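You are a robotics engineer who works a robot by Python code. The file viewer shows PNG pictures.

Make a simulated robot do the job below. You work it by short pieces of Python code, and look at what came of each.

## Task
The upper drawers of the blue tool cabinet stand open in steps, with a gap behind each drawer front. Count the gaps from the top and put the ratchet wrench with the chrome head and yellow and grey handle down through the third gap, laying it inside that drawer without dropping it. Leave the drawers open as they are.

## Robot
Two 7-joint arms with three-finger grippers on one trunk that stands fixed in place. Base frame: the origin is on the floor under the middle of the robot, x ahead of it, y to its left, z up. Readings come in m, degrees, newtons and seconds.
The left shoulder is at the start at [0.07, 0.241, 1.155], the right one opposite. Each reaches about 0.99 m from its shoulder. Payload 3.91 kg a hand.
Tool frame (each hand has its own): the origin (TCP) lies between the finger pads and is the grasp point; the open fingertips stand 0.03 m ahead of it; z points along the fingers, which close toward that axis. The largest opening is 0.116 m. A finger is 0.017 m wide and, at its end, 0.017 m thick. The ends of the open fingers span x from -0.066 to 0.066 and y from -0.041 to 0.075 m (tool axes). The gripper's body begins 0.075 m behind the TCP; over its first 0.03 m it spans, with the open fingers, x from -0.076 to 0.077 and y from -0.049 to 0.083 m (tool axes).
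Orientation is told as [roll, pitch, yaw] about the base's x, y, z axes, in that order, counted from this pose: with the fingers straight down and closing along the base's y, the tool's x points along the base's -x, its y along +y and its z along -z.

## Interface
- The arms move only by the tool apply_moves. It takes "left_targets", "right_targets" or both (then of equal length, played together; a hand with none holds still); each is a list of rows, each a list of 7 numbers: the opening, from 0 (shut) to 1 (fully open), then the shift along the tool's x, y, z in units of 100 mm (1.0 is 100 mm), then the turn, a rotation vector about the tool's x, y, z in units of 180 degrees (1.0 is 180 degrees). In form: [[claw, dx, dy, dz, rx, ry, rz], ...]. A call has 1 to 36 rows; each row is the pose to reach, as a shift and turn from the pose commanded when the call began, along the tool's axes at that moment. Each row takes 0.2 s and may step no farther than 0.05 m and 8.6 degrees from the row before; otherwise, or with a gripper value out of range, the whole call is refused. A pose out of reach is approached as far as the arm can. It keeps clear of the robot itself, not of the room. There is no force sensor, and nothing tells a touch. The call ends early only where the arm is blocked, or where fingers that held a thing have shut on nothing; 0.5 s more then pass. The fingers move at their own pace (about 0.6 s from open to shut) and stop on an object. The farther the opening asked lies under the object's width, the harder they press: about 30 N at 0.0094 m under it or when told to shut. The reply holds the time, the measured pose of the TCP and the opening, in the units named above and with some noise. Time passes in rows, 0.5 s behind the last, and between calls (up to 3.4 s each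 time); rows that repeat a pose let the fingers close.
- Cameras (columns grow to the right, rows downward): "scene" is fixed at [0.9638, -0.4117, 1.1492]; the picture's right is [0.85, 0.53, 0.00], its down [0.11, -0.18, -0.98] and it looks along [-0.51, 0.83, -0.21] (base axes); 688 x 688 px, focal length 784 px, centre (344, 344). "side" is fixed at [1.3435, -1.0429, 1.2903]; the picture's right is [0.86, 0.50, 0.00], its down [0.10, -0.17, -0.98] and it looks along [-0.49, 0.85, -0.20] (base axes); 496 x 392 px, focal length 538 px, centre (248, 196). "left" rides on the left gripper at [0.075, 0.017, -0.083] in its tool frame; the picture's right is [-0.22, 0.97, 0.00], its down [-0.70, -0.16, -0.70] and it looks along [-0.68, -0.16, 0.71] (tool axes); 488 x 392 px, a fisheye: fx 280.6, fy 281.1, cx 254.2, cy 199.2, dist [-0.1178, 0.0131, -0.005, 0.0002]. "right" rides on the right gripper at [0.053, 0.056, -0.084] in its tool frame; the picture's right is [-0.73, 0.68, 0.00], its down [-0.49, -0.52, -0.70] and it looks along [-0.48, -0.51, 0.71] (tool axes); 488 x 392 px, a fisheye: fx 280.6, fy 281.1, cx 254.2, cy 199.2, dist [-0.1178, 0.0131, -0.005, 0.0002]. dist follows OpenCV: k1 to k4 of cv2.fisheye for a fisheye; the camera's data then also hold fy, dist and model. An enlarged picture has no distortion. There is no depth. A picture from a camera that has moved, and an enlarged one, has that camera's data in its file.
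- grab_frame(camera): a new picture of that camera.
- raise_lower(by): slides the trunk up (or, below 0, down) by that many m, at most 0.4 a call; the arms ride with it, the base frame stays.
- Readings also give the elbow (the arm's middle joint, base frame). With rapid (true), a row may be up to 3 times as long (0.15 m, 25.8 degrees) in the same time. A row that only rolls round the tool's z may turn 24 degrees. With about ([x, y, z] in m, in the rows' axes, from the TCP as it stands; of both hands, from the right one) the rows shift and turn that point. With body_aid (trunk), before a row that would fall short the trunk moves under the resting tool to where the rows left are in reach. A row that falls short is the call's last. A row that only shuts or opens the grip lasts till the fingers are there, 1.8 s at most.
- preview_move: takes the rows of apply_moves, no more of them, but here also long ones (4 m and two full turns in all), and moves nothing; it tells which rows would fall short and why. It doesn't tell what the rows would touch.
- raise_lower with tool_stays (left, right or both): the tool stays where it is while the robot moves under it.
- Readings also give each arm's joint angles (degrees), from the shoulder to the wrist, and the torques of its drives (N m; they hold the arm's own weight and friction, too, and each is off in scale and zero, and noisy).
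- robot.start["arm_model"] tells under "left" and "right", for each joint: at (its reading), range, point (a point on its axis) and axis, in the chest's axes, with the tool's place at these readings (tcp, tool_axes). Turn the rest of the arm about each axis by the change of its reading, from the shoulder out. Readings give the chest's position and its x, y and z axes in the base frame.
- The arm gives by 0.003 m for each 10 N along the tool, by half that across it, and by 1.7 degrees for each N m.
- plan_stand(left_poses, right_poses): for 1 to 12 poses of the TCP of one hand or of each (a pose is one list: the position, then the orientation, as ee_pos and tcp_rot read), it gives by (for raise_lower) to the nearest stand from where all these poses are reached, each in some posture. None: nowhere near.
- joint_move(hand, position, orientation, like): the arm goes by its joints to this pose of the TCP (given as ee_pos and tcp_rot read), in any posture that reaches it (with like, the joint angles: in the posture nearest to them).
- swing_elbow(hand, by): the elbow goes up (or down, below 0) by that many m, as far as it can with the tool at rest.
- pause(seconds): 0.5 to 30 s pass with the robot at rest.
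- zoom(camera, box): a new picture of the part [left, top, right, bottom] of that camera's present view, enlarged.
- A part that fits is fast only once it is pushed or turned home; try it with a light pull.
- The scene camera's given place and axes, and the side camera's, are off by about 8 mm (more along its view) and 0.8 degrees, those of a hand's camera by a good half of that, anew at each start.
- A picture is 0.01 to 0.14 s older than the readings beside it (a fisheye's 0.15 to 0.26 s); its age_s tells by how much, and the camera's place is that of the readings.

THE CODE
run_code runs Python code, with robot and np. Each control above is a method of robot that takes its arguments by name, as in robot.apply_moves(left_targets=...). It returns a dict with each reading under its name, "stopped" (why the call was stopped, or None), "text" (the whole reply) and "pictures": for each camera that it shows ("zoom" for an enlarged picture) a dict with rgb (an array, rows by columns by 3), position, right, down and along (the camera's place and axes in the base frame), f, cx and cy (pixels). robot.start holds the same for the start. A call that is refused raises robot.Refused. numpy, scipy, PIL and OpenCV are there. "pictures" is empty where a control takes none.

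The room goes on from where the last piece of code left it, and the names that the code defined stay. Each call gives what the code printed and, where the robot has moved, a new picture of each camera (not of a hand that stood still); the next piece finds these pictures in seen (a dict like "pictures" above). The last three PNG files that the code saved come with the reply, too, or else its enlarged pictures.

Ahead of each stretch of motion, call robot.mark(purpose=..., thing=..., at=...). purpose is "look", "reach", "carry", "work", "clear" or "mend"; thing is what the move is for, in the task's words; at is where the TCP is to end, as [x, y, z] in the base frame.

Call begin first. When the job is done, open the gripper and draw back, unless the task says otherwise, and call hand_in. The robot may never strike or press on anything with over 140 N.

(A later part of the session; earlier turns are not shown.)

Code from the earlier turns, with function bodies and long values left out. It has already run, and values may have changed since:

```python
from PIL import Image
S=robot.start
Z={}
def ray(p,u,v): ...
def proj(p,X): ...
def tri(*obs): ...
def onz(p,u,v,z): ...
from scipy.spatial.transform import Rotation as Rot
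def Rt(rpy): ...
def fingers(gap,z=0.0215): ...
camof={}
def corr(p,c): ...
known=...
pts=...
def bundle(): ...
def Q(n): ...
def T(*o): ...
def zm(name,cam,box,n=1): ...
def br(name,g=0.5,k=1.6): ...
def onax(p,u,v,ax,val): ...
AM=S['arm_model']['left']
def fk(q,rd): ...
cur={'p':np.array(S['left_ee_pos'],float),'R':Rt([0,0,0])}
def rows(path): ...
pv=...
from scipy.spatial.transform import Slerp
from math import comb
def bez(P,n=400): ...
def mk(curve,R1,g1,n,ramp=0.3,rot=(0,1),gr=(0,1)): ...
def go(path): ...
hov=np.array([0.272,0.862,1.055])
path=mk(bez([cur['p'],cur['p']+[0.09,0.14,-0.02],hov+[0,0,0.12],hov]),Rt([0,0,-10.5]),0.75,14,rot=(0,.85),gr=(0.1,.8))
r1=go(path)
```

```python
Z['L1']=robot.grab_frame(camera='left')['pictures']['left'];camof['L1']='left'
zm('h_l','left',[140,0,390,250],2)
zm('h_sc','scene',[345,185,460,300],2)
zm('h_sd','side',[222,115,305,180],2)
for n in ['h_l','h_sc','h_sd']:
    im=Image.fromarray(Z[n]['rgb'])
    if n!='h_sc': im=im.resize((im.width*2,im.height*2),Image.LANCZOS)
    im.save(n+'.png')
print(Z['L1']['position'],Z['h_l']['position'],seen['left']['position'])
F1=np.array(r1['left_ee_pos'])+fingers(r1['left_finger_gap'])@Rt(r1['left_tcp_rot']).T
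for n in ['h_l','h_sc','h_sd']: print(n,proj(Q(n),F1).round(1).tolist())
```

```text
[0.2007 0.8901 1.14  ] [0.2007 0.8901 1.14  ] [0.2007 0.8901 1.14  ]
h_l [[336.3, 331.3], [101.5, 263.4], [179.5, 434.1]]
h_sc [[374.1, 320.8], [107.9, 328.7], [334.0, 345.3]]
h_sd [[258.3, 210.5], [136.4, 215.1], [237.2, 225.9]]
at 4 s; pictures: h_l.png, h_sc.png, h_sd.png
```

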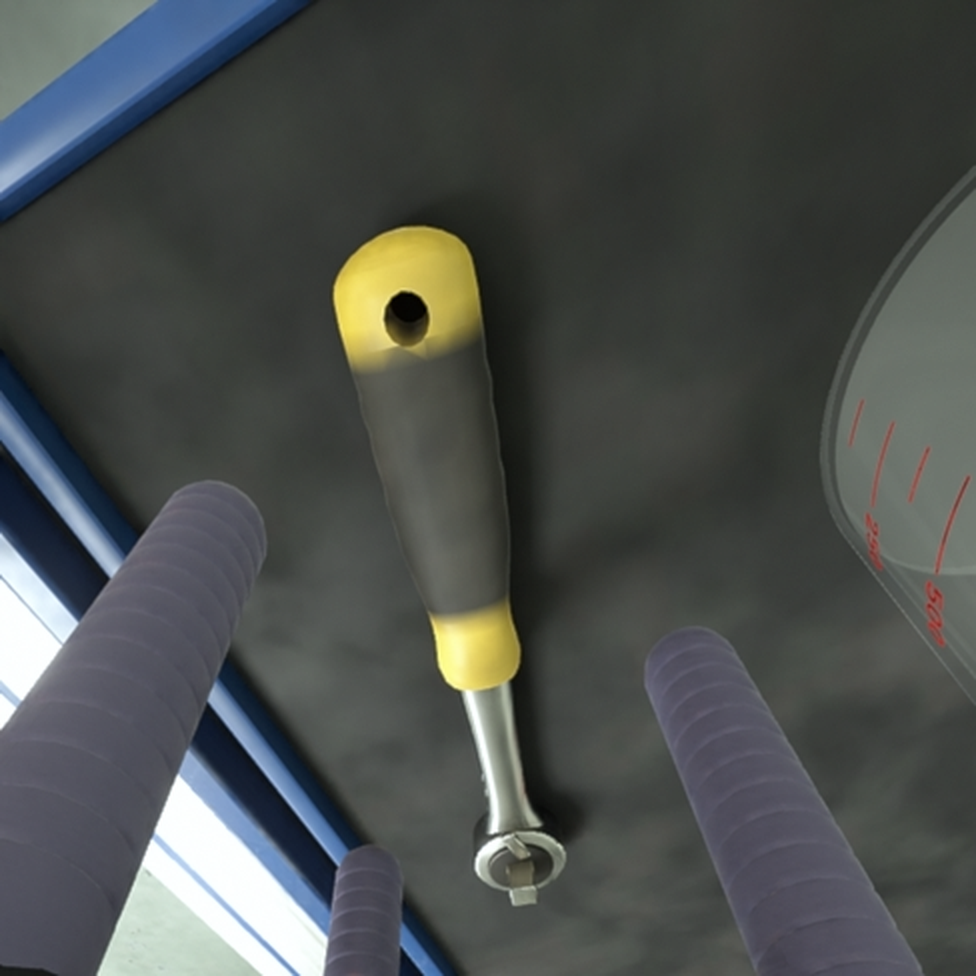

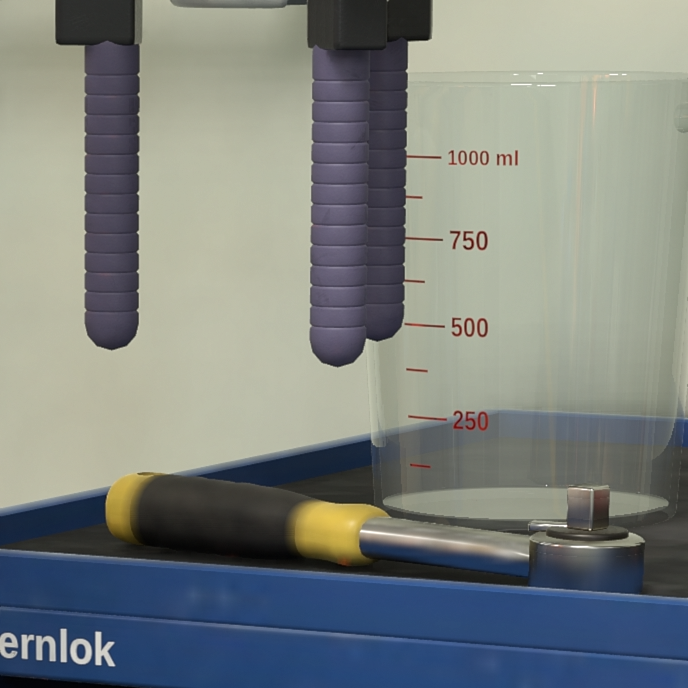

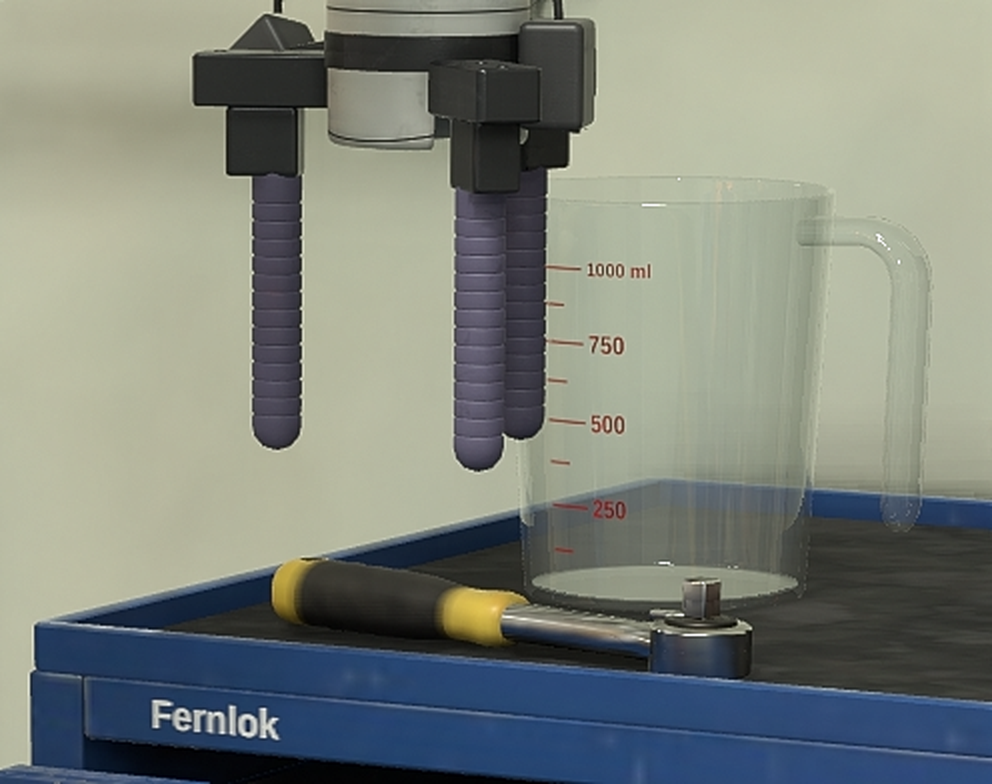

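```python
known+=[(F1[0],'h_sc',378,315),(F1[1],'h_sc',111.5,323),(F1[2],'h_sc',338,339),(F1[0],'h_sd',260.5,208),(F1[1],'h_sd',138.5,212.5),(F1[2],'h_sd',239,223),
(F1[0],'h_l',345.5,336.5),(F1[1],'h_l',107.5,268.5),(F1[2],'h_l',184,439)]
pts['top']=[('sc1',343,88),('sd1',247,29),('L1',98,41)]
pts['hole']=[('h_l',203.5,159),('h_sc',149,474),('r_l',199,227),('h_sd',155.5,279.5)]
pts['stud']=[('h_l',262,448),('h_sc',588,487),('h_sd',351,289.5)]
pts['t250']=[('h_l',446,211),('h_sc',408,416),('h_sd',277,252.5)]
pts['t125']=[('h_l',431,200),('h_sc',410,465),('h_sd',277.5,274)]
C,XX=bundle()
for n in ['h_l','h_sc','h_sd']: print(n,proj(Q(n),F1).round(1).tolist())
print('collar axis',T(('h_l',243,341),('h_sc',376,537)))
print('head top',T(('h_l',260,431),('h_sc',587,536)))
print('jug base',T(('L1',424,70),('r_sc',457,342),('r_l',308,252)))
for v,ul,ur in [(290,334,479),(370,352,489),(450,374,501),(520,392,508),(580,415,509),(620,431,512),(660,438,520)]:
    a=onz(Q('h_l'),ul/2,v/2,0.971);b=onz(Q('h_l'),ur/2,v/2,0.971);print(a,b,((a+b)/2).round(4))
# heights of the handle's outline, in the plane through its axis
A,B=XX['hole'],XX['stud'];dv=(B-A)[:2];dv/=np.linalg.norm(dv);print('yaw',np.degrees(np.arctan2(dv[1],dv[0])))
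nv=np.array([-dv[1],dv[0],0])
def onpl(p,u,v,P,n):
    o,d=ray(p,u,v);return (o+d*((P-o)@n)/(d@n)).round(4)
for u,vt,vb in [(150,472,545),(200,477,552),(250,486,558),(300,499,558),(345,504,565),(400,519,560),(520,533,577)]:
    print(onpl(Q('h_sc'),u,vt,A,nv),onpl(Q('h_sc'),u,vb,A,nv))
```

```text
scene [ -5.   -5.2 -10.5] [-0.09 -0.24  0.57]
side [ 0.8 -3.3  4.5] [-0.22 -0.21  0.23]
left [  0.1  -0.8 -11.4] [-0.27 -0.15 -0.07]
rms 0.5722407055193459 max 2.5940377753133426 164
top [0.1612 0.7823 0.969 ]
d1 [0.1833 0.7223 0.9292]
d1b [0.1834 0.7223 0.8261]
d2 [0.1837 0.6522 0.8212]
d2b [0.1839 0.6513 0.7181]
d3 [0.1846 0.4761 0.7137]
d3b [0.1847 0.4756 0.6106]
d4 [0.1845 0.4095 0.6059]
d3R [0.8142 0.479  0.7141]
d2R [0.8146 0.6527 0.8219]
d4R [0.8142 0.4117 0.6079]
h3R [0.7897 0.4424 0.7106]
h2R [0.7896 0.6181 0.8189]
hole [0.2136 0.879  0.9833]
stud [0.382  0.8474 0.9917]
t250 [0.265  0.9606 0.9965]
t125 [0.2653 0.9616 0.9806]
h_l [[343.9, 335.5], [106.7, 267.4], [183.8, 438.1]]
h_sc [[376.9, 315.1], [110.8, 324.3], [336.9, 339.8]]
h_sd [[259.9, 207.9], [137.9, 213.1], [238.9, 223.4]]
collar axis (array([0.3054, 0.8618, 0.9708]), [0.0013, 0.0013])
head top (array([0.3817, 0.8478, 0.9768]), [0.0003, 0.0003])
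jug base (array([0.2818, 1.0088, 0.9613]), [0.0054, 0.0033, 0.0049])
[0.2051 0.8661 0.971 ] [0.2169 0.8935 0.971 ] [0.211  0.8798 0.971 ]
[0.2191 0.8629 0.971 ] [0.231  0.8906 0.971 ] [0.225  0.8768 0.971 ]
[0.2355 0.8601 0.971 ] [0.2474 0.8877 0.971 ] [0.2414 0.8739 0.971 ]
[0.2519 0.857  0.971 ] [0.2635 0.8839 0.971 ] [0.2577 0.8704 0.971 ]
[0.2687 0.8558 0.971 ] [0.2787 0.8791 0.971 ] [0.2737 0.8674 0.971 ]
[0.2813 0.8551 0.971 ] [0.2902 0.876  0.971 ] [0.2858 0.8656 0.971 ]
[0.2939 0.8519 0.971 ] [0.3034 0.8741 0.971 ] [0.2986 0.863  0.971 ]
yaw -10.642749680086162
[0.214  0.8789 0.9839] [0.2139 0.879  0.9603]
[0.2345 0.8751 0.9837] [0.2345 0.8751 0.9598]
[0.2547 0.8713 0.9823] [0.2547 0.8713 0.9595]
[0.2745 0.8676 0.9797] [0.2746 0.8675 0.9612]
[0.292  0.8643 0.9795] [0.2921 0.8642 0.9605]
[0.3131 0.8603 0.9764] [0.3132 0.8603 0.9638]
[0.3576 0.8519 0.9757] [0.3578 0.8519 0.9624]
at 4 s; pictures: none, as the robot has not moved
```

```python
def line2(p,a,b,q,pts_):
    o,d1=ray(p,*a);_,d2=ray(p,*b);n=np.cross(d1,d2)
    return [onpl(q,u,v,o,n) for u,v in pts_]
print('mat edge',line2(Q('h_l'),(0,111.5),(157,0),Q('h_sc'),[(0,543),(105,520),(370,465)]))
for v,ul,ur in [(700,464,511),(740,473,516),(780,482,521)]:
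    a=onz(Q('h_l'),ul/2,v/2,0.970);b=onz(Q('h_l'),ur/2,v/2,0.970)
    print([(round(float((p-A)[:2]@dv),4),round(float((p-A)@nv),4)) for p in (a,b)])
br('h_sc',0.7,2)
```

```text
mat edge [array([0.1686, 0.8605, 0.9604]), array([0.1684, 0.9277, 0.9604]), array([0.1677, 1.1218, 0.959 ])]
[(0.1002, -0.007), (0.1034, 0.0072)]
[(0.1163, -0.007), (0.1193, 0.0066)]
[(0.1342, -0.0072), (0.137, 0.006)]
at 4 s; pictures: h_sc.png
```

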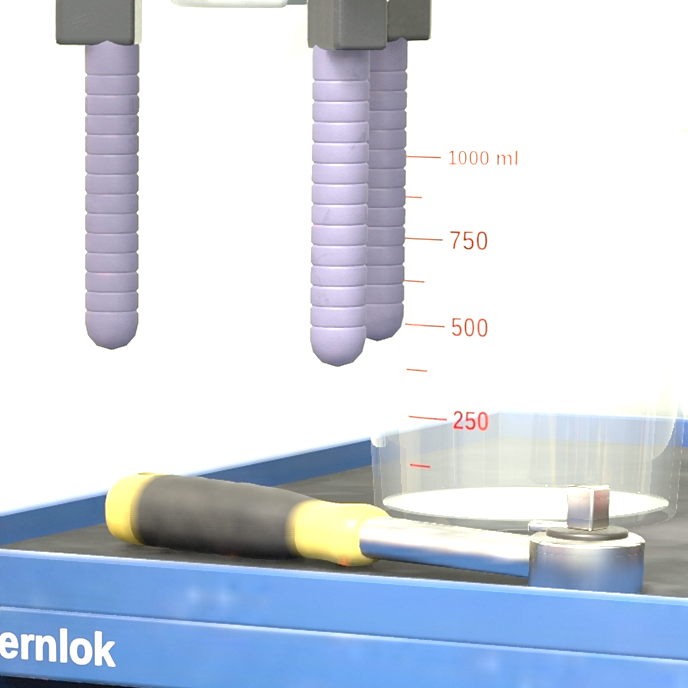

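```python
off=cur['p']-np.array(r1['left_ee_pos'])   # commanded minus measured
print(off)
G=np.array([0.2971,0.8578,0.9910])
robot.mark(purpose='reach',thing='ratchet wrench',at=G.tolist())
g=G+off
r2=go(mk(bez([cur['p'],g+[0,0,0.035],g]),Rt([0,0,-4.8]),0.62,6,ramp=0.4,rot=(0,.7),gr=(0,.7)))
zm('k_l','left',[140,70,390,320],2)
zm('k_sc','scene',[345,195,460,310],2)
for n in ['k_l','k_sc']:
    im=Image.fromarray(Z[n]['rgb'])
    if n!='k_sc': im=im.resize((im.width*2,im.height*2),Image.LANCZOS)
    im.save(n+'.png')
F2=np.array(G)+fingers(r2['left_finger_gap'])@Rt([0,0,-4.8]).T
for n in ['k_l','k_sc']: print(n,proj(Q(n),F2).round(1).tolist())
```

```text
[ 0.0021  0.0028 -0.0004]
max step 0.0192
None
t: 5.5
left_ee_pos: [0.2984, 0.8591, 0.9895]
left_tcp_rot: [-0.2, 0.0, -4.9]
left_finger_gap: 0.0712
left_joint angles: [130.3, 35.6, -75.5, 70.5, 67.3, -82.6, -74.0]
left_joint torques: [9.47, -18.96, -9.96, -9.68, -0.07, 0.12, 0.0]
left_elbow: [0.2907, 0.4785, 1.3293]
left joints allow a turn about the tool's z of: [120.0, -240.0]
trunk travel left (down, up): [-0.692, 0.148]
chest position: [0.0036, 0.0029, 1.1548]
chest axes: [[1.0, 0.0, -0.0031], [0.0, 1.0, -0.0025], [0.0031, 0.0025, 1.0]]
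k_l [[354.9, 169.9], [98.5, 97.9], [180.3, 283.9]]
k_sc [[425.0, 464.6], [207.1, 479.2], [418.4, 496.6]]
at 6 s; pictures: scene, left, side, k_l.png, k_sc.png
```

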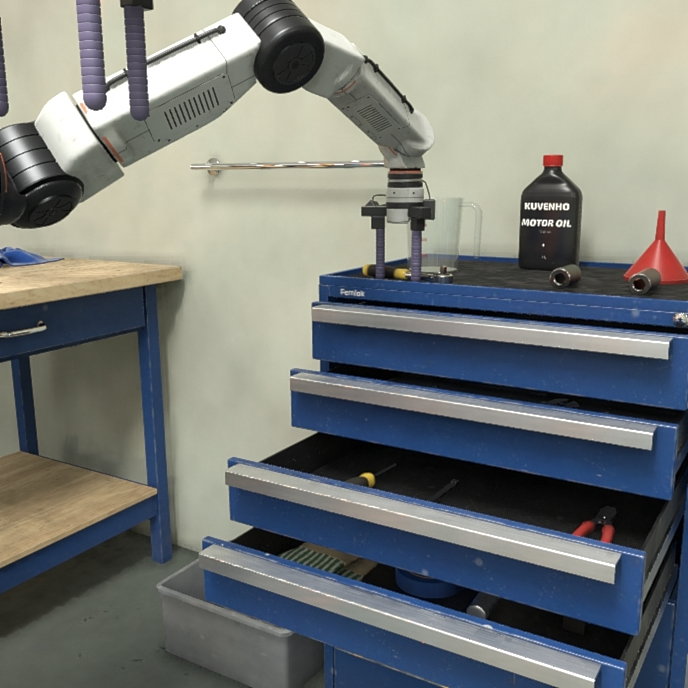

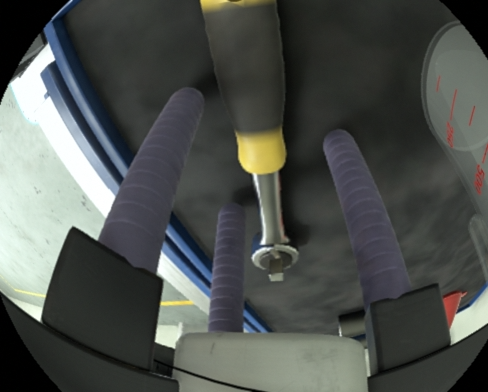

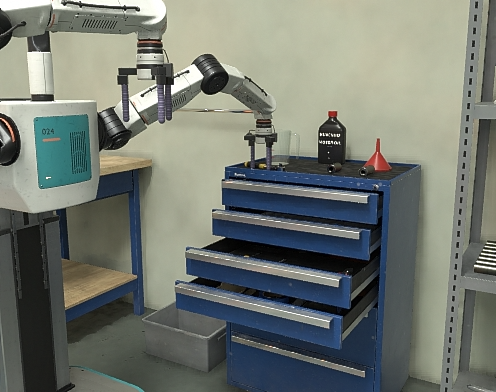

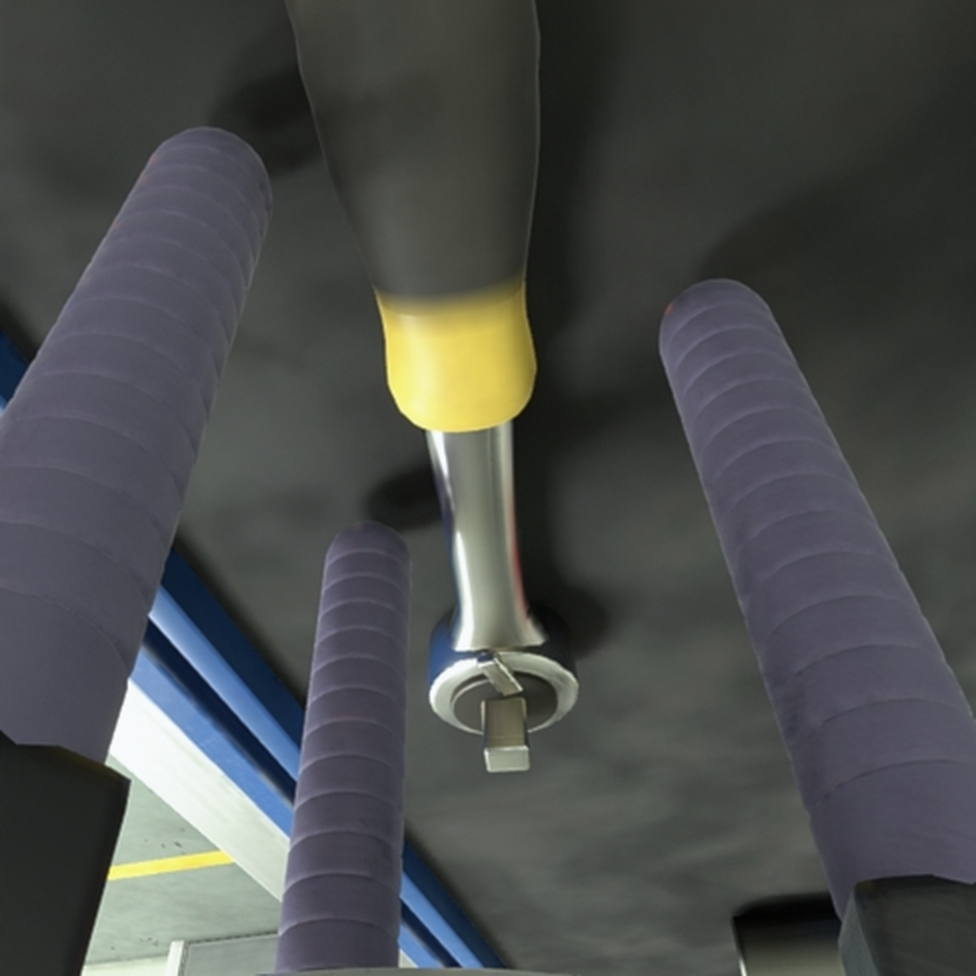

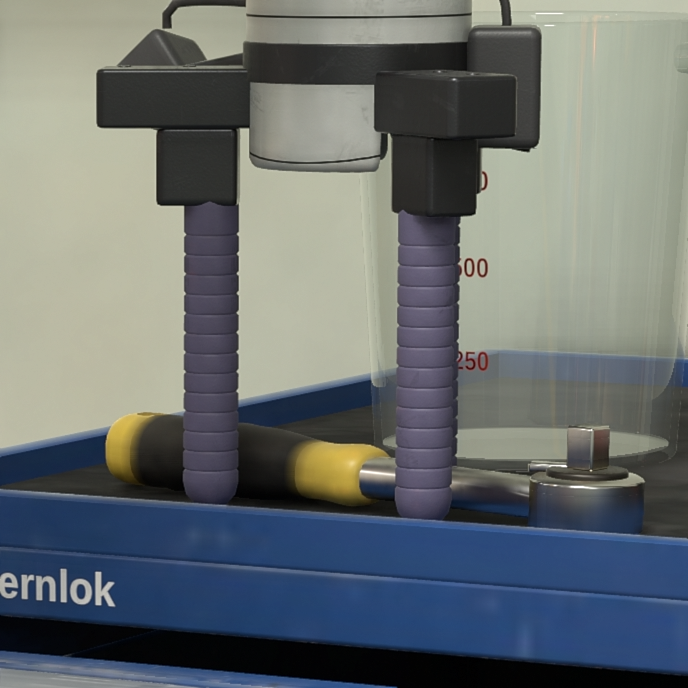

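```python
robot.mark(purpose='reach',thing='ratchet wrench',at=G.tolist())
p=cur['p']+[-0.0007,-0.0007,0.0005]
r3=go([(0.45,p,cur['R']),(0.30,p,cur['R']),(0.0,p,cur['R'])])
zm('m_l','left',[140,70,390,320],2)
zm('m_sc','scene',[345,195,460,310],2)
for n in ['m_l','m_sc']:
    im=Image.fromarray(Z[n]['rgb'])
    if n!='m_sc': im=im.resize((im.width*2,im.height*2),Image.LANCZOS)
    im.save(n+'.png')
```

```text
max step 0.0011
None
t: 6.7
left_ee_pos: [0.2981, 0.8583, 0.9913]
left_tcp_rot: [-0.3, 0.1, -4.9]
left_finger_gap: 0.0324
left_joint angles: [130.5, 35.5, -75.7, 70.6, 67.1, -82.8, -74.0]
left_joint torques: [9.72, -18.07, -10.81, -9.12, -0.23, -0.02, -0.04]
left_elbow: [0.2928, 0.4823, 1.3341]
left joints allow a turn about the tool's z of: [120.0, -240.0]
trunk travel left (down, up): [-0.692, 0.148]
chest position: [0.0039, 0.003, 1.1548]
chest axes: [[1.0, -0.0001, -0.0034], [0.0001, 1.0, -0.0025], [0.0034, 0.0025, 1.0]]
at 7 s; pictures: scene, left, side, m_l.png, m_sc.png
```

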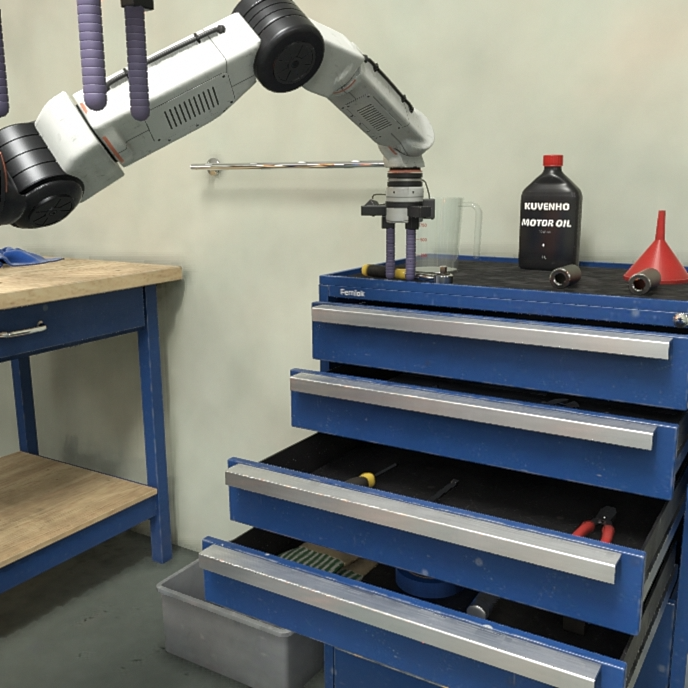

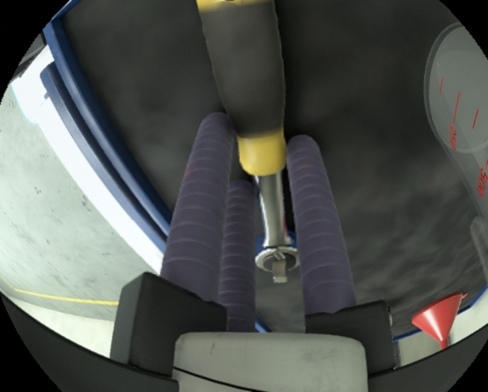

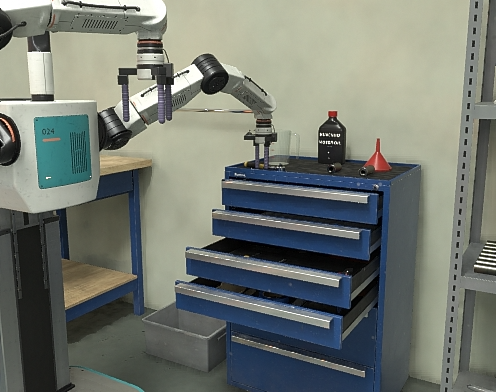

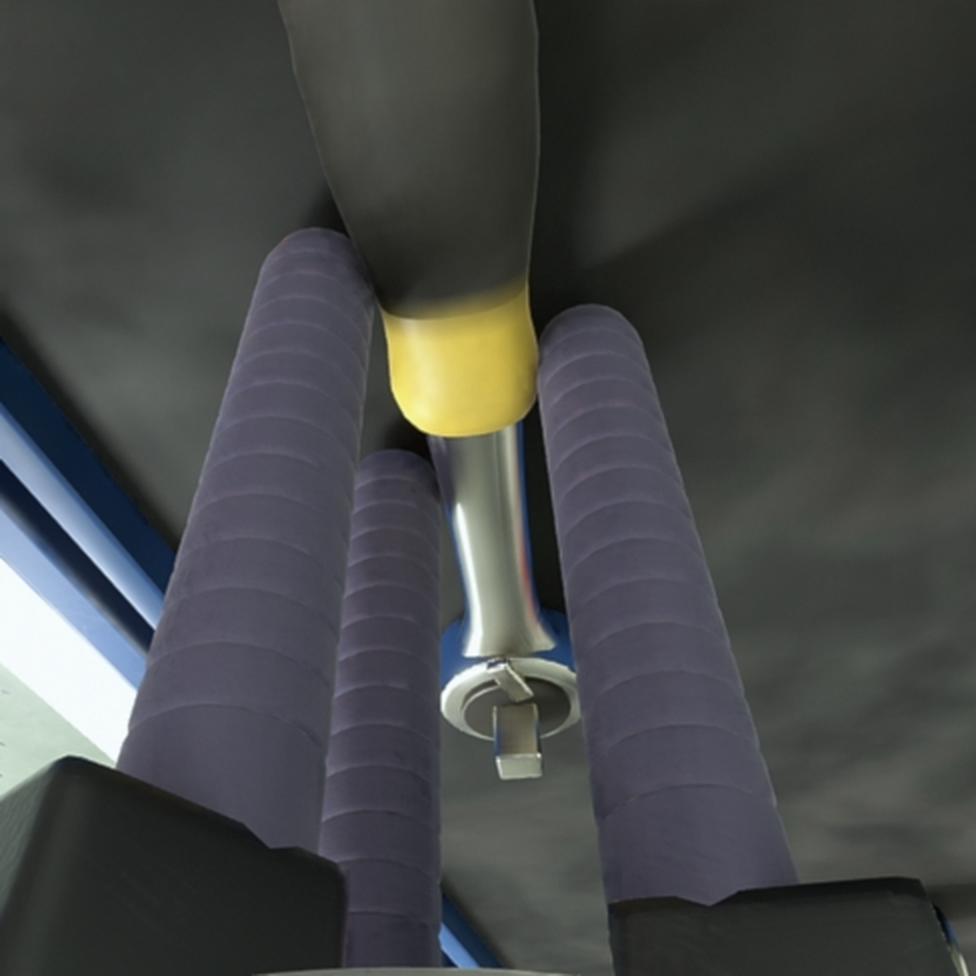

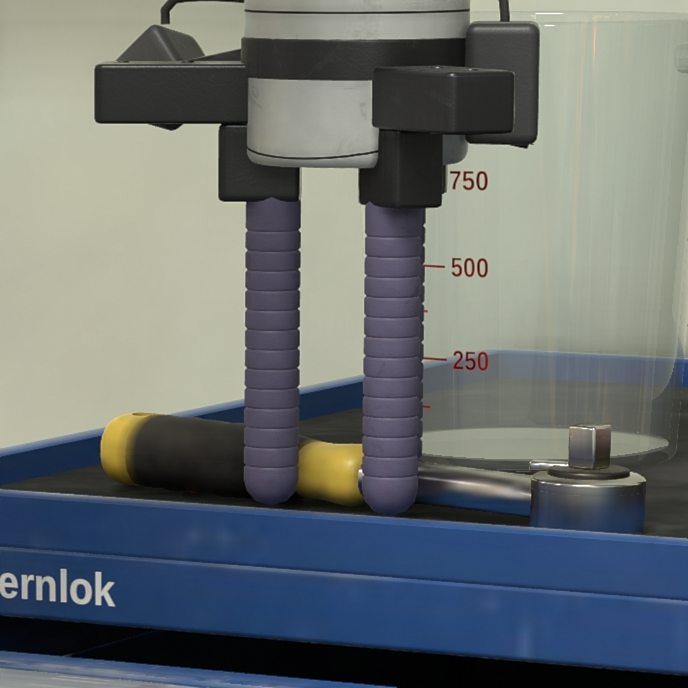

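```python
Gcmd=cur['p'].copy()
robot.mark(purpose='carry',thing='ratchet wrench',at=[0.46,0.537,0.654])
e=cur['p']+[0.008,-0.018,0.05]
r4=go(mk(bez([cur['p'],cur['p']+[0,0,0.035],e]),cur['R'],0.0,5,ramp=0.4))
zm('n_l','left',[140,70,390,320],2)
zm('n_sc','scene',[345,175,470,300],2)
for n in ['n_l','n_sc']:
    im=Image.fromarray(Z[n]['rgb'])
    if n!='n_sc': im=im.resize((im.width*2,im.height*2),Image.LANCZOS)
    im.save(n+'.png')
```

```text
max step 0.0185
None
t: 8.2
left_ee_pos: [0.3053, 0.8395, 1.042]
left_tcp_rot: [-0.1, 0.1, -4.9]
left_finger_gap: 0.0323
left_joint angles: [134.0, 30.6, -78.6, 72.9, 67.0, -86.8, -71.3]
left_joint torques: [10.25, -20.42, -10.32, -10.65, 0.06, 0.18, -0.05]
left_elbow: [0.2904, 0.455, 1.3603]
left joints allow a turn about the tool's z of: [120.0, -240.0]
trunk travel left (down, up): [-0.692, 0.148]
chest position: [0.0037, 0.0031, 1.1546]
chest axes: [[1.0, 0.0, -0.0032], [-0.0001, 1.0, -0.0026], [0.0032, 0.0026, 1.0]]
at 8 s; pictures: scene, left, side, n_l.png, n_sc.png
```

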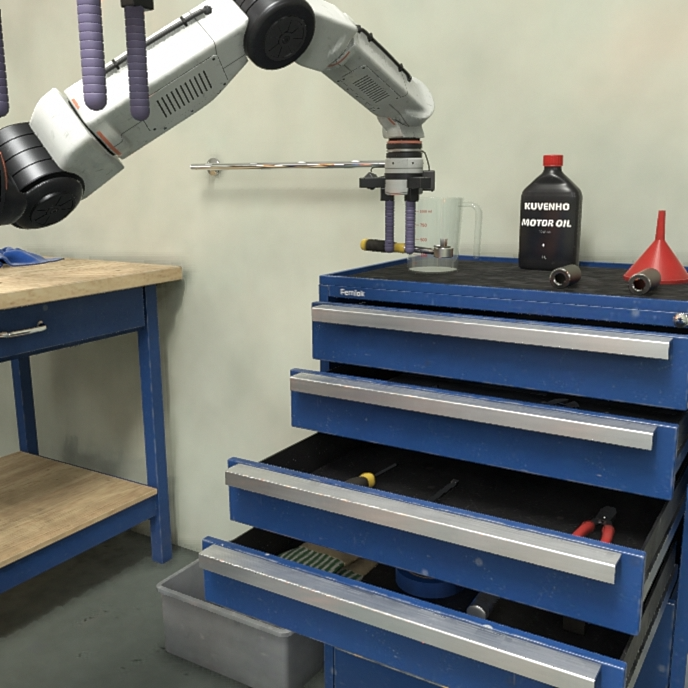

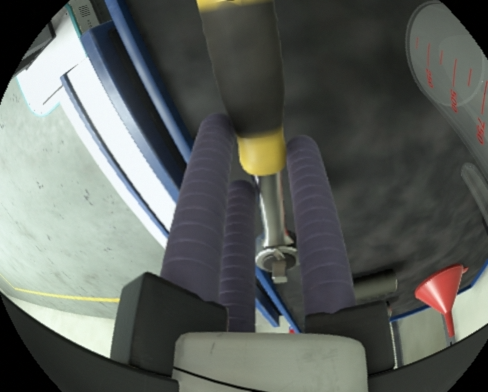

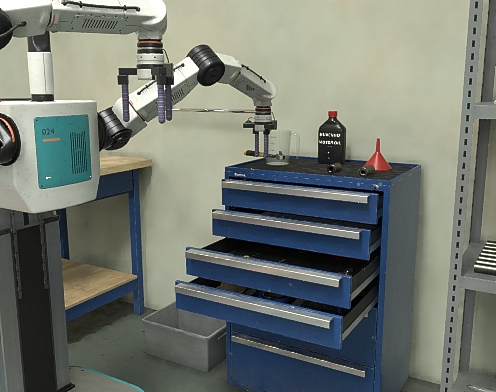

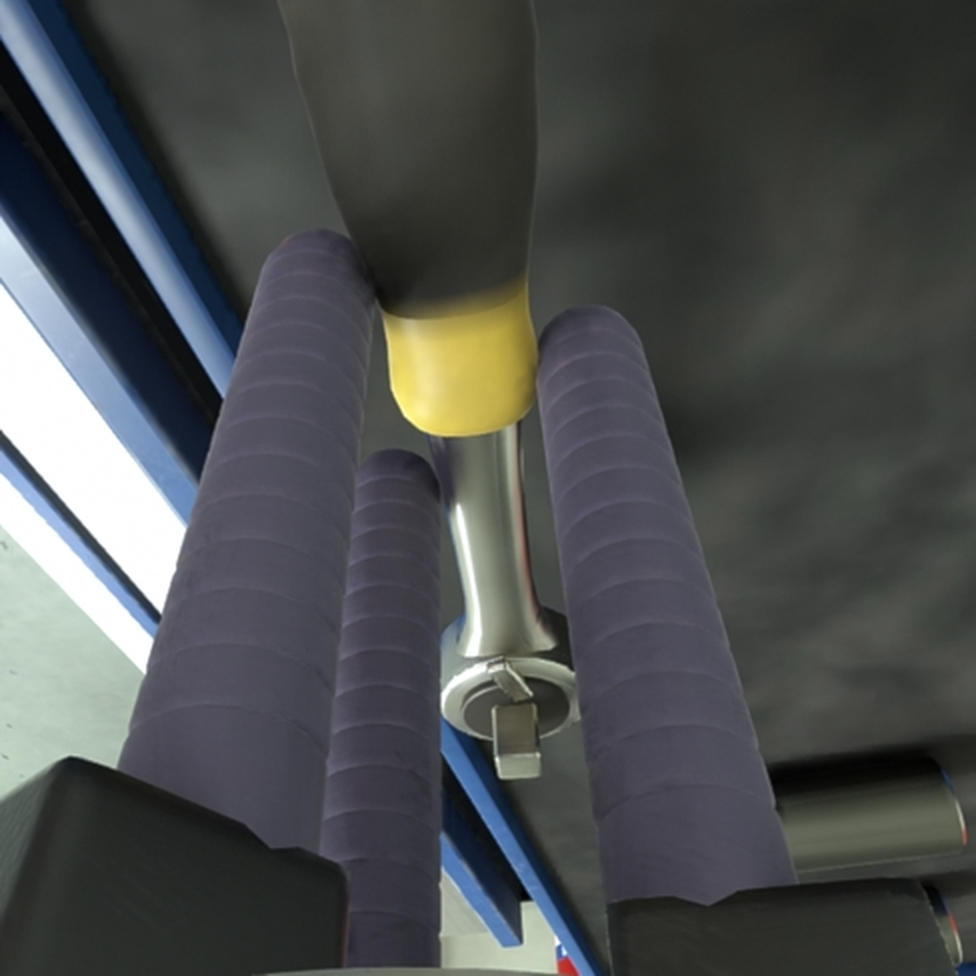

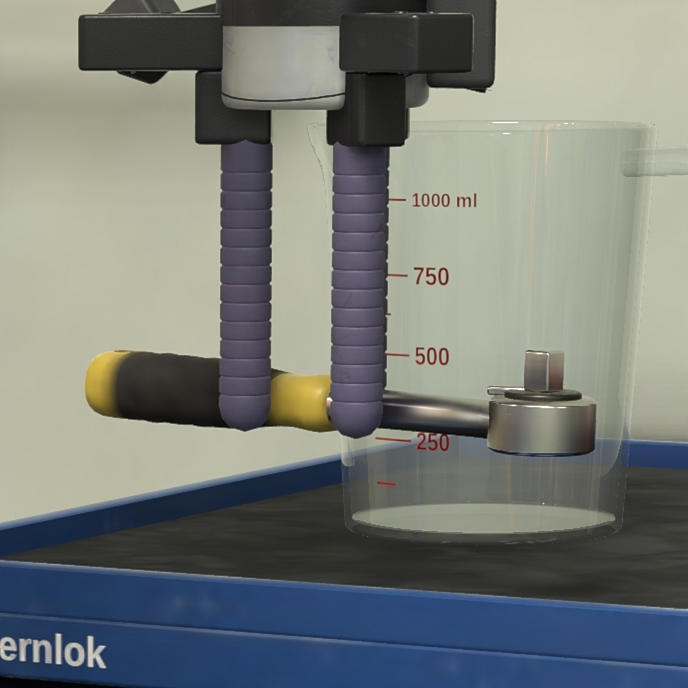

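```python
def cloud(gap,tool=True):
    P={};r=gap/2+0.0085;an=np.linspace(0,2*np.pi,24,endpoint=False)
    f=[];rl=[];sl=[]
    for a in np.radians([90,210,330]):
        e=np.array([np.cos(a),np.sin(a),0]);t=np.array([-e[1],e[0],0]);ez=np.array([0,0,1.])
        for z in np.linspace(-0.066,0.0215,20):
            f+=[e*r+[.0085*np.cos(b),.0085*np.sin(b),z] for b in an]
        for L in np.linspace(0.03,0.083,8):
            for w in (-.011,.011):
                for z in np.linspace(-0.108,-0.087,4): rl.append(e*L+t*w+ez*z)
        for L in (r-.008,r+.016):
            for w in (-.0095,.0095):
                for z in (-0.087,-0.076,-0.065): sl.append(e*L+t*w+ez*z)
    P['finger']=np.array(f);P['rail']=np.array(rl);P['slider']=np.array(sl)
    P['body']=np.array([[R*np.cos(b),R*np.sin(b),z] for R,z in [(.04,-.075),(.058,-.085),(.058,-.125),(.048,-.145),(.04,-.165),(.05,-.185),(.058,-.22)] for b in an])
    P['cam']=np.array([[.075+i*.02,.017+j*.02,-.083+k] for i in(-1,1) for j in(-1,1) for k in(0.003,-.04)])
    if tool: P['ratchet']=np.array([[x+R*np.cos(b),0.0054-0.08*(-x)+R*np.sin(b),z] for x,R in[(.08,.015),(.04,.015),(-.085,.018)] for b in an for z in(0.01,0.03)])
    return P
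OB={'cab':(0.78,1.3,0,0.97),'f1':(0.722,0.78,0.826,0.93),'h1':(0.687,0.722,0.90,0.927),'f2':(0.652,0.78,0.718,0.822),'h2':(0.617,0.652,0.793,0.819),
    'f3':(0.477,0.493,0.61,0.714),'w3':(0.493,0.501,0.61,0.692),'h3':(0.442,0.477,0.685,0.711)}
def clear(p,R,gap=0.033,tool=True):
    out=[]
    for k,P in cloud(gap,tool).items():
        W=np.array(p)+P@R.T
        for n,(y0,y1,z0,z1) in OB.items():
            dy=np.maximum(y0-W[:,1],W[:,1]-y1);dz=np.maximum(z0-W[:,2],W[:,2]-z1)
            d=np.hypot(np.maximum(dy,0),np.maximum(dz,0))+np.minimum(np.maximum(dy,dz),0)
            out.append((round(float(d.min()),4),k,n))
    out.sort();res=[out[0]]
    res+= [o for o in out if o[2][-1]!=out[0][2][-1]][:1]
    return res
H=np.array([0.46,0.535,0.79])
path=mk(bez([cur['p'],cur['p']+[0.07,-0.16,0.01],H+[-0.01,0,0.22],H]),Rt([9,0,3]),0.0,17,rot=(0.1,.9))
for g_,p,R in path: print(p.round(3),clear(p,R))
print(robot.preview_move(left_targets=rows(path+[(0,[0.46,0.537,0.69],Rt([9,0,3])),(0,[0.46,0.537,0.65],Rt([0,0,3]))]))['text'])
```

```text
[0.308 0.838 1.041] [(0.0413, 'ratchet', 'cab'), (0.0873, 'ratchet', 'f1')]
[0.313 0.827 1.042] [(0.0419, 'ratchet', 'cab'), (0.0844, 'ratchet', 'f1')]
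[0.321 0.808 1.042] [(0.0424, 'ratchet', 'cab'), (0.0824, 'ratchet', 'f1')]
[0.333 0.782 1.042] [(0.0422, 'ratchet', 'cab'), (0.0822, 'ratchet', 'f1')]
[0.348 0.749 1.04 ] [(0.0402, 'ratchet', 'cab'), (0.0798, 'ratchet', 'f1')]
[0.365 0.712 1.034] [(0.0497, 'ratchet', 'cab'), (0.0746, 'ratchet', 'f1')]
[0.382 0.676 1.025] [(0.0674, 'ratchet', 'f1'), (0.0767, 'ratchet', 'cab')]
[0.399 0.641 1.01 ] [(0.0565, 'ratchet', 'h1'), (0.1056, 'finger', 'cab')]
[0.415 0.61  0.988] [(0.0582, 'ratchet', 'h1'), (0.1348, 'finger', 'cab')]
[0.429 0.583 0.96 ] [(0.0701, 'finger', 'h1'), (0.114, 'ratchet', 'h2')]
[0.441 0.562 0.927] [(0.0861, 'ratchet', 'h2'), (0.0889, 'finger', 'h1')]
[0.449 0.548 0.889] [(0.0613, 'ratchet', 'h2'), (0.0924, 'rail', 'h1')]
[0.455 0.54  0.854] [(0.045, 'finger', 'h2'), (0.0825, 'rail', 'h1')]
[0.458 0.536 0.826] [(0.0442, 'finger', 'h2'), (0.0817, 'rail', 'h1')]
[0.459 0.535 0.806] [(0.0454, 'finger', 'h2'), (0.0676, 'ratchet', 'f3')]
[0.46  0.535 0.794] [(0.0474, 'finger', 'h2'), (0.0571, 'ratchet', 'f3')]
[0.46  0.535 0.79 ] [(0.0481, 'finger', 'h2'), (0.0539, 'ratchet', 'f3')]
every row is in reach
at 8 s; pictures: scene, side
```

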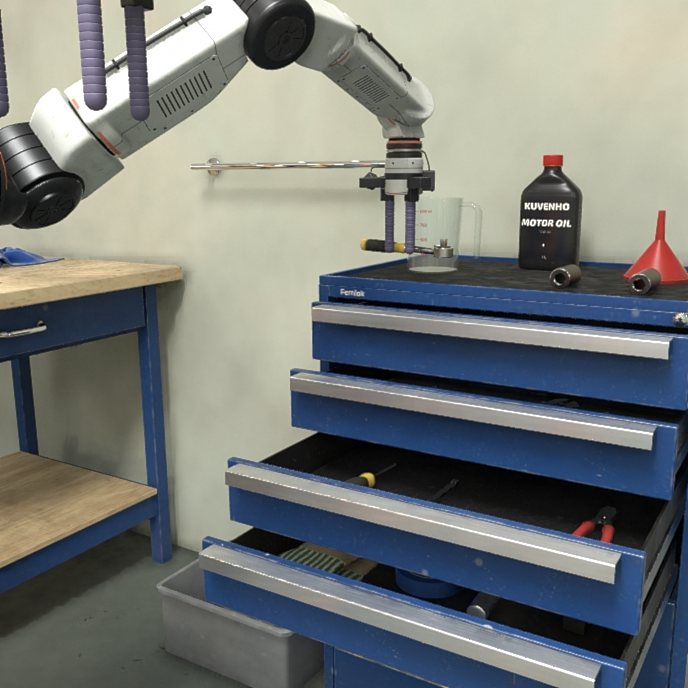

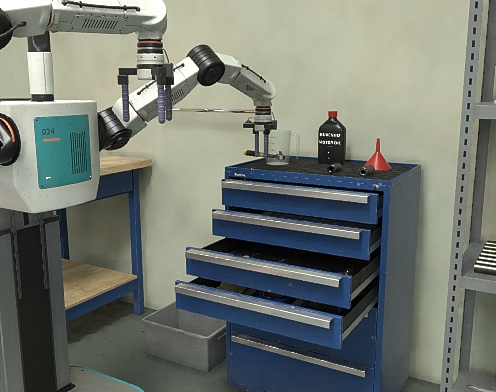

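```python
robot.mark(purpose='carry',thing='ratchet wrench',at=[0.46,0.537,0.654])
r5=go(path)
Z['L2']=robot.grab_frame(camera='left')['pictures']['left'];camof['L2']='left'
zm('p_l','left',[60,0,440,330],3)
zm('p_sc','scene',[280,280,440,440],2)
zm('p_sd','side',[215,180,315,259],2)
a=Z['L2']['rgb']/255.
Image.fromarray((a**0.6*255).astype(np.uint8)).resize((976,784),Image.LANCZOS).save('L2.png')
for n in ['p_sc','p_sd']:
    im=Image.fromarray(Z[n]['rgb'])
    if n!='p_sc': im=im.resize((im.width*2,im.height*2),Image.LANCZOS)
    im.save(n+'.png')
F5=np.array(r5['left_ee_pos'])+fingers(r5['left_finger_gap'])@Rt(r5['left_tcp_rot']).T
for n in ['L2','p_sc','p_sd']: print(n,proj(Q(n),F5).round(1).tolist())
print(fk(r5['left_joint angles'],r5).round(3))
```

```text
max step 0.0413
None
t: 12.1
left_ee_pos: [0.4597, 0.5336, 0.7912]
left_tcp_rot: [9.0, 0.1, 3.2]
left_finger_gap: 0.0323
left_joint angles: [112.0, -9.3, -47.9, 110.9, 90.1, -45.1, -73.5]
left_joint torques: [16.21, -3.12, -12.78, -2.78, 0.08, 0.39, 0.09]
left_elbow: [0.4217, 0.2074, 1.2739]
left joints allow a turn about the tool's z of: [100.0, -240.0]
trunk travel left (down, up): [-0.692, 0.148]
chest position: [0.0056, 0.001, 1.155]
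chest axes: [[1.0, 0.0, -0.004], [0.0, 1.0, -0.0011], [0.004, 0.0011, 1.0]]
L2 [[302.8, 155.2], [219.4, 133.6], [241.9, 196.7]]
p_sc [[543.8, 672.8], [441.4, 711.4], [557.3, 731.5]]
p_sd [[235.9, 278.7], [185.8, 295.7], [240.7, 303.4]]
[[0.073 0.165 1.155]
 [0.073 0.241 1.155]
 [0.174 0.223 1.196]
 [0.423 0.205 1.273]
 [0.457 0.301 1.193]
 [0.46  0.498 1.016]
 [0.459 0.506 0.961]
 [0.458 0.533 0.794]]
at 12 s; pictures: scene, left, side, L2.png, p_sc.png, p_sd.png
```

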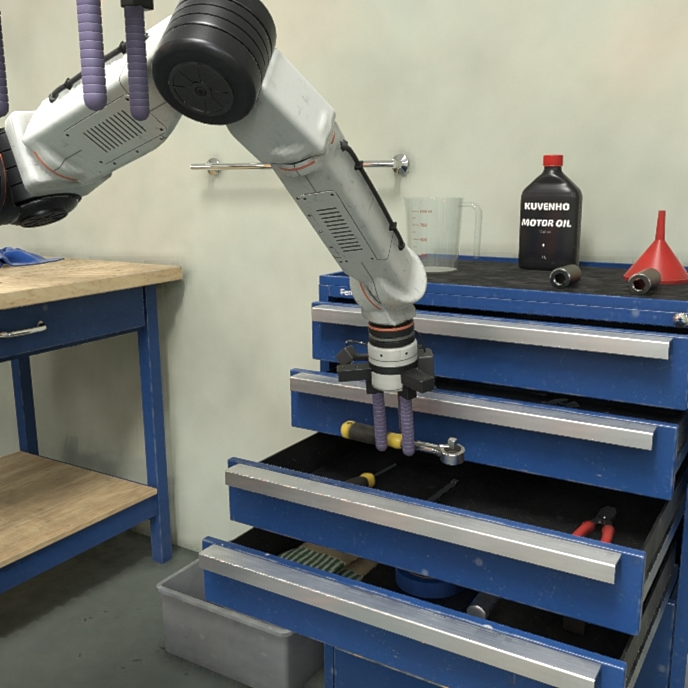

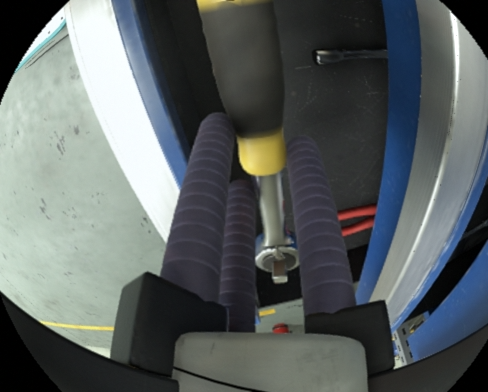

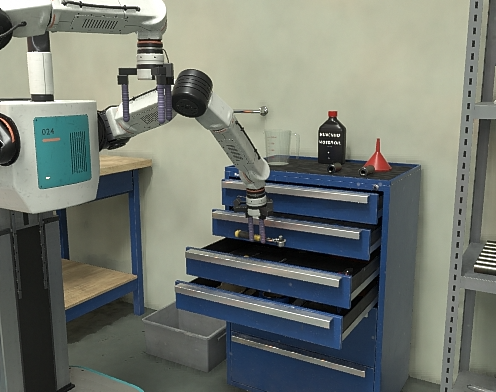

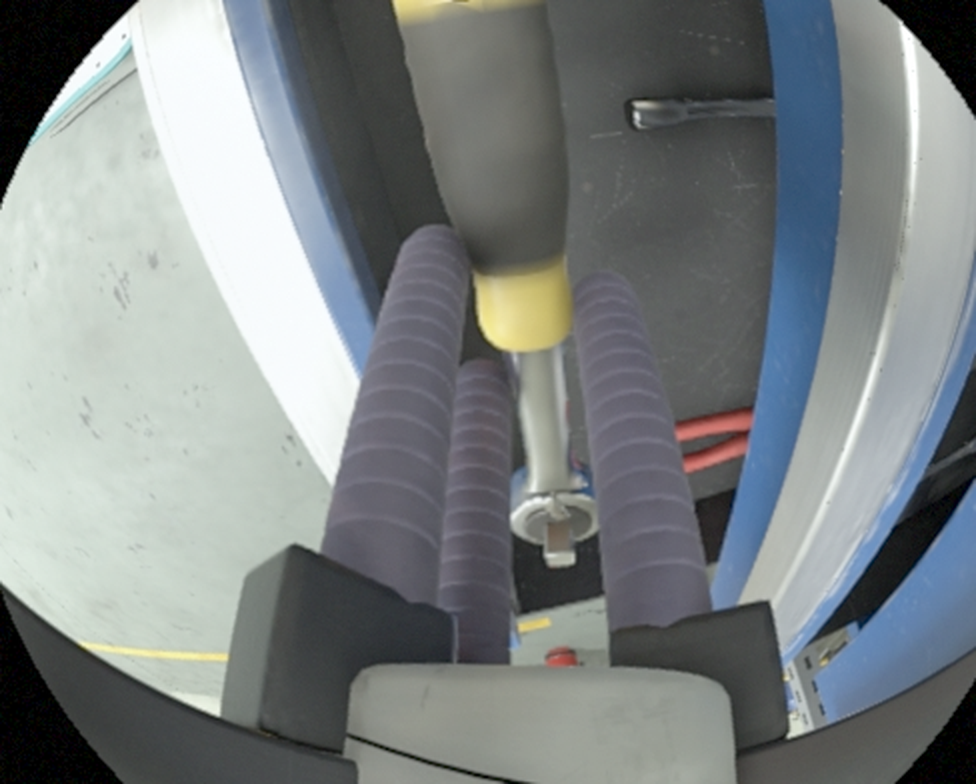

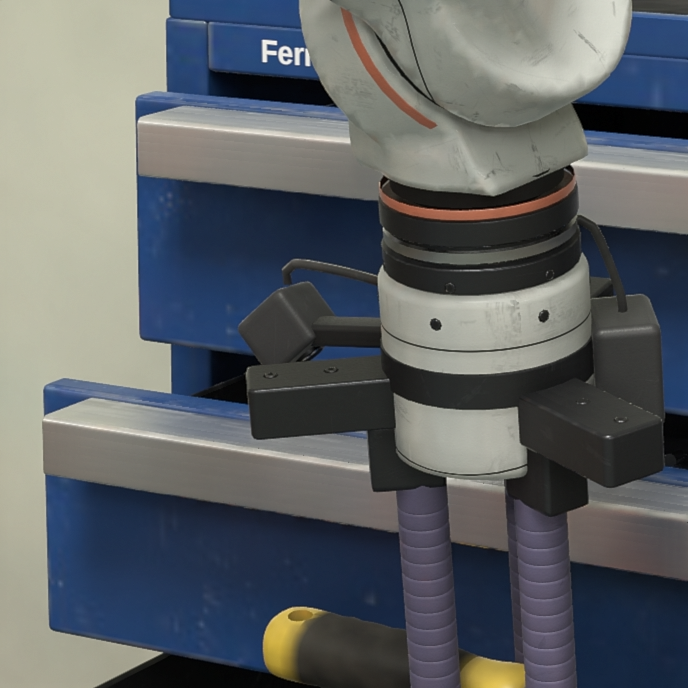

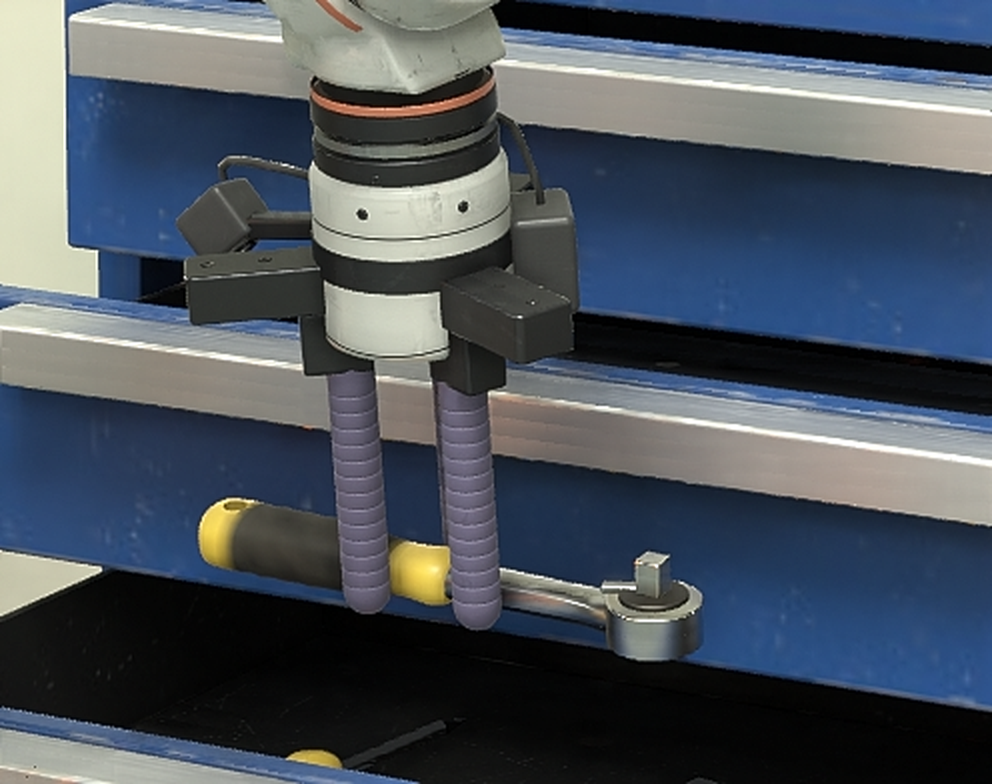

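```python
q=Q('L2')
print('cam',q['position'])
print('h2 top edge',[onz(q,u/2,v/2,0.818) for u,v in [(912,150),(880,340),(800,560)]])
print('h2 lip',[onz(q,u/2,v/2,0.793) for u,v in [(842,150),(815,380)]])
print('f2 bottom',[onz(q,u/2,v/2,0.718) for u,v in [(776,150),(760,380)]])
zm('q_l','left',[90,0,230,130],4)
zm('q_l2','left',[275,0,405,215],6)
zm('q_sc','scene',[400,460,600,560],6)
for n,g,k in [('q_l',.7,2.5),('q_l2',1,3.5),('q_sc',.8,4.5)]:
    br(n,g,k);im=Image.open(n+'.png');im.resize((im.width*2,im.height*2),Image.LANCZOS).save(n+'.png')
```

```text
cam [0.37534673 0.53361353 0.8847128 ]
h2 top edge [array([0.4002, 0.6163, 0.818 ]), array([0.4467, 0.616 , 0.818 ]), array([0.548 , 0.6206, 0.818 ])]
h2 lip [array([0.4111, 0.6179, 0.793 ]), array([0.4826, 0.6204, 0.793 ])]
f2 bottom [array([0.4405, 0.6499, 0.718 ]), array([0.5589, 0.6525, 0.718 ])]
at 12 s; pictures: q_l.png, q_l2.png, q_sc.png
```

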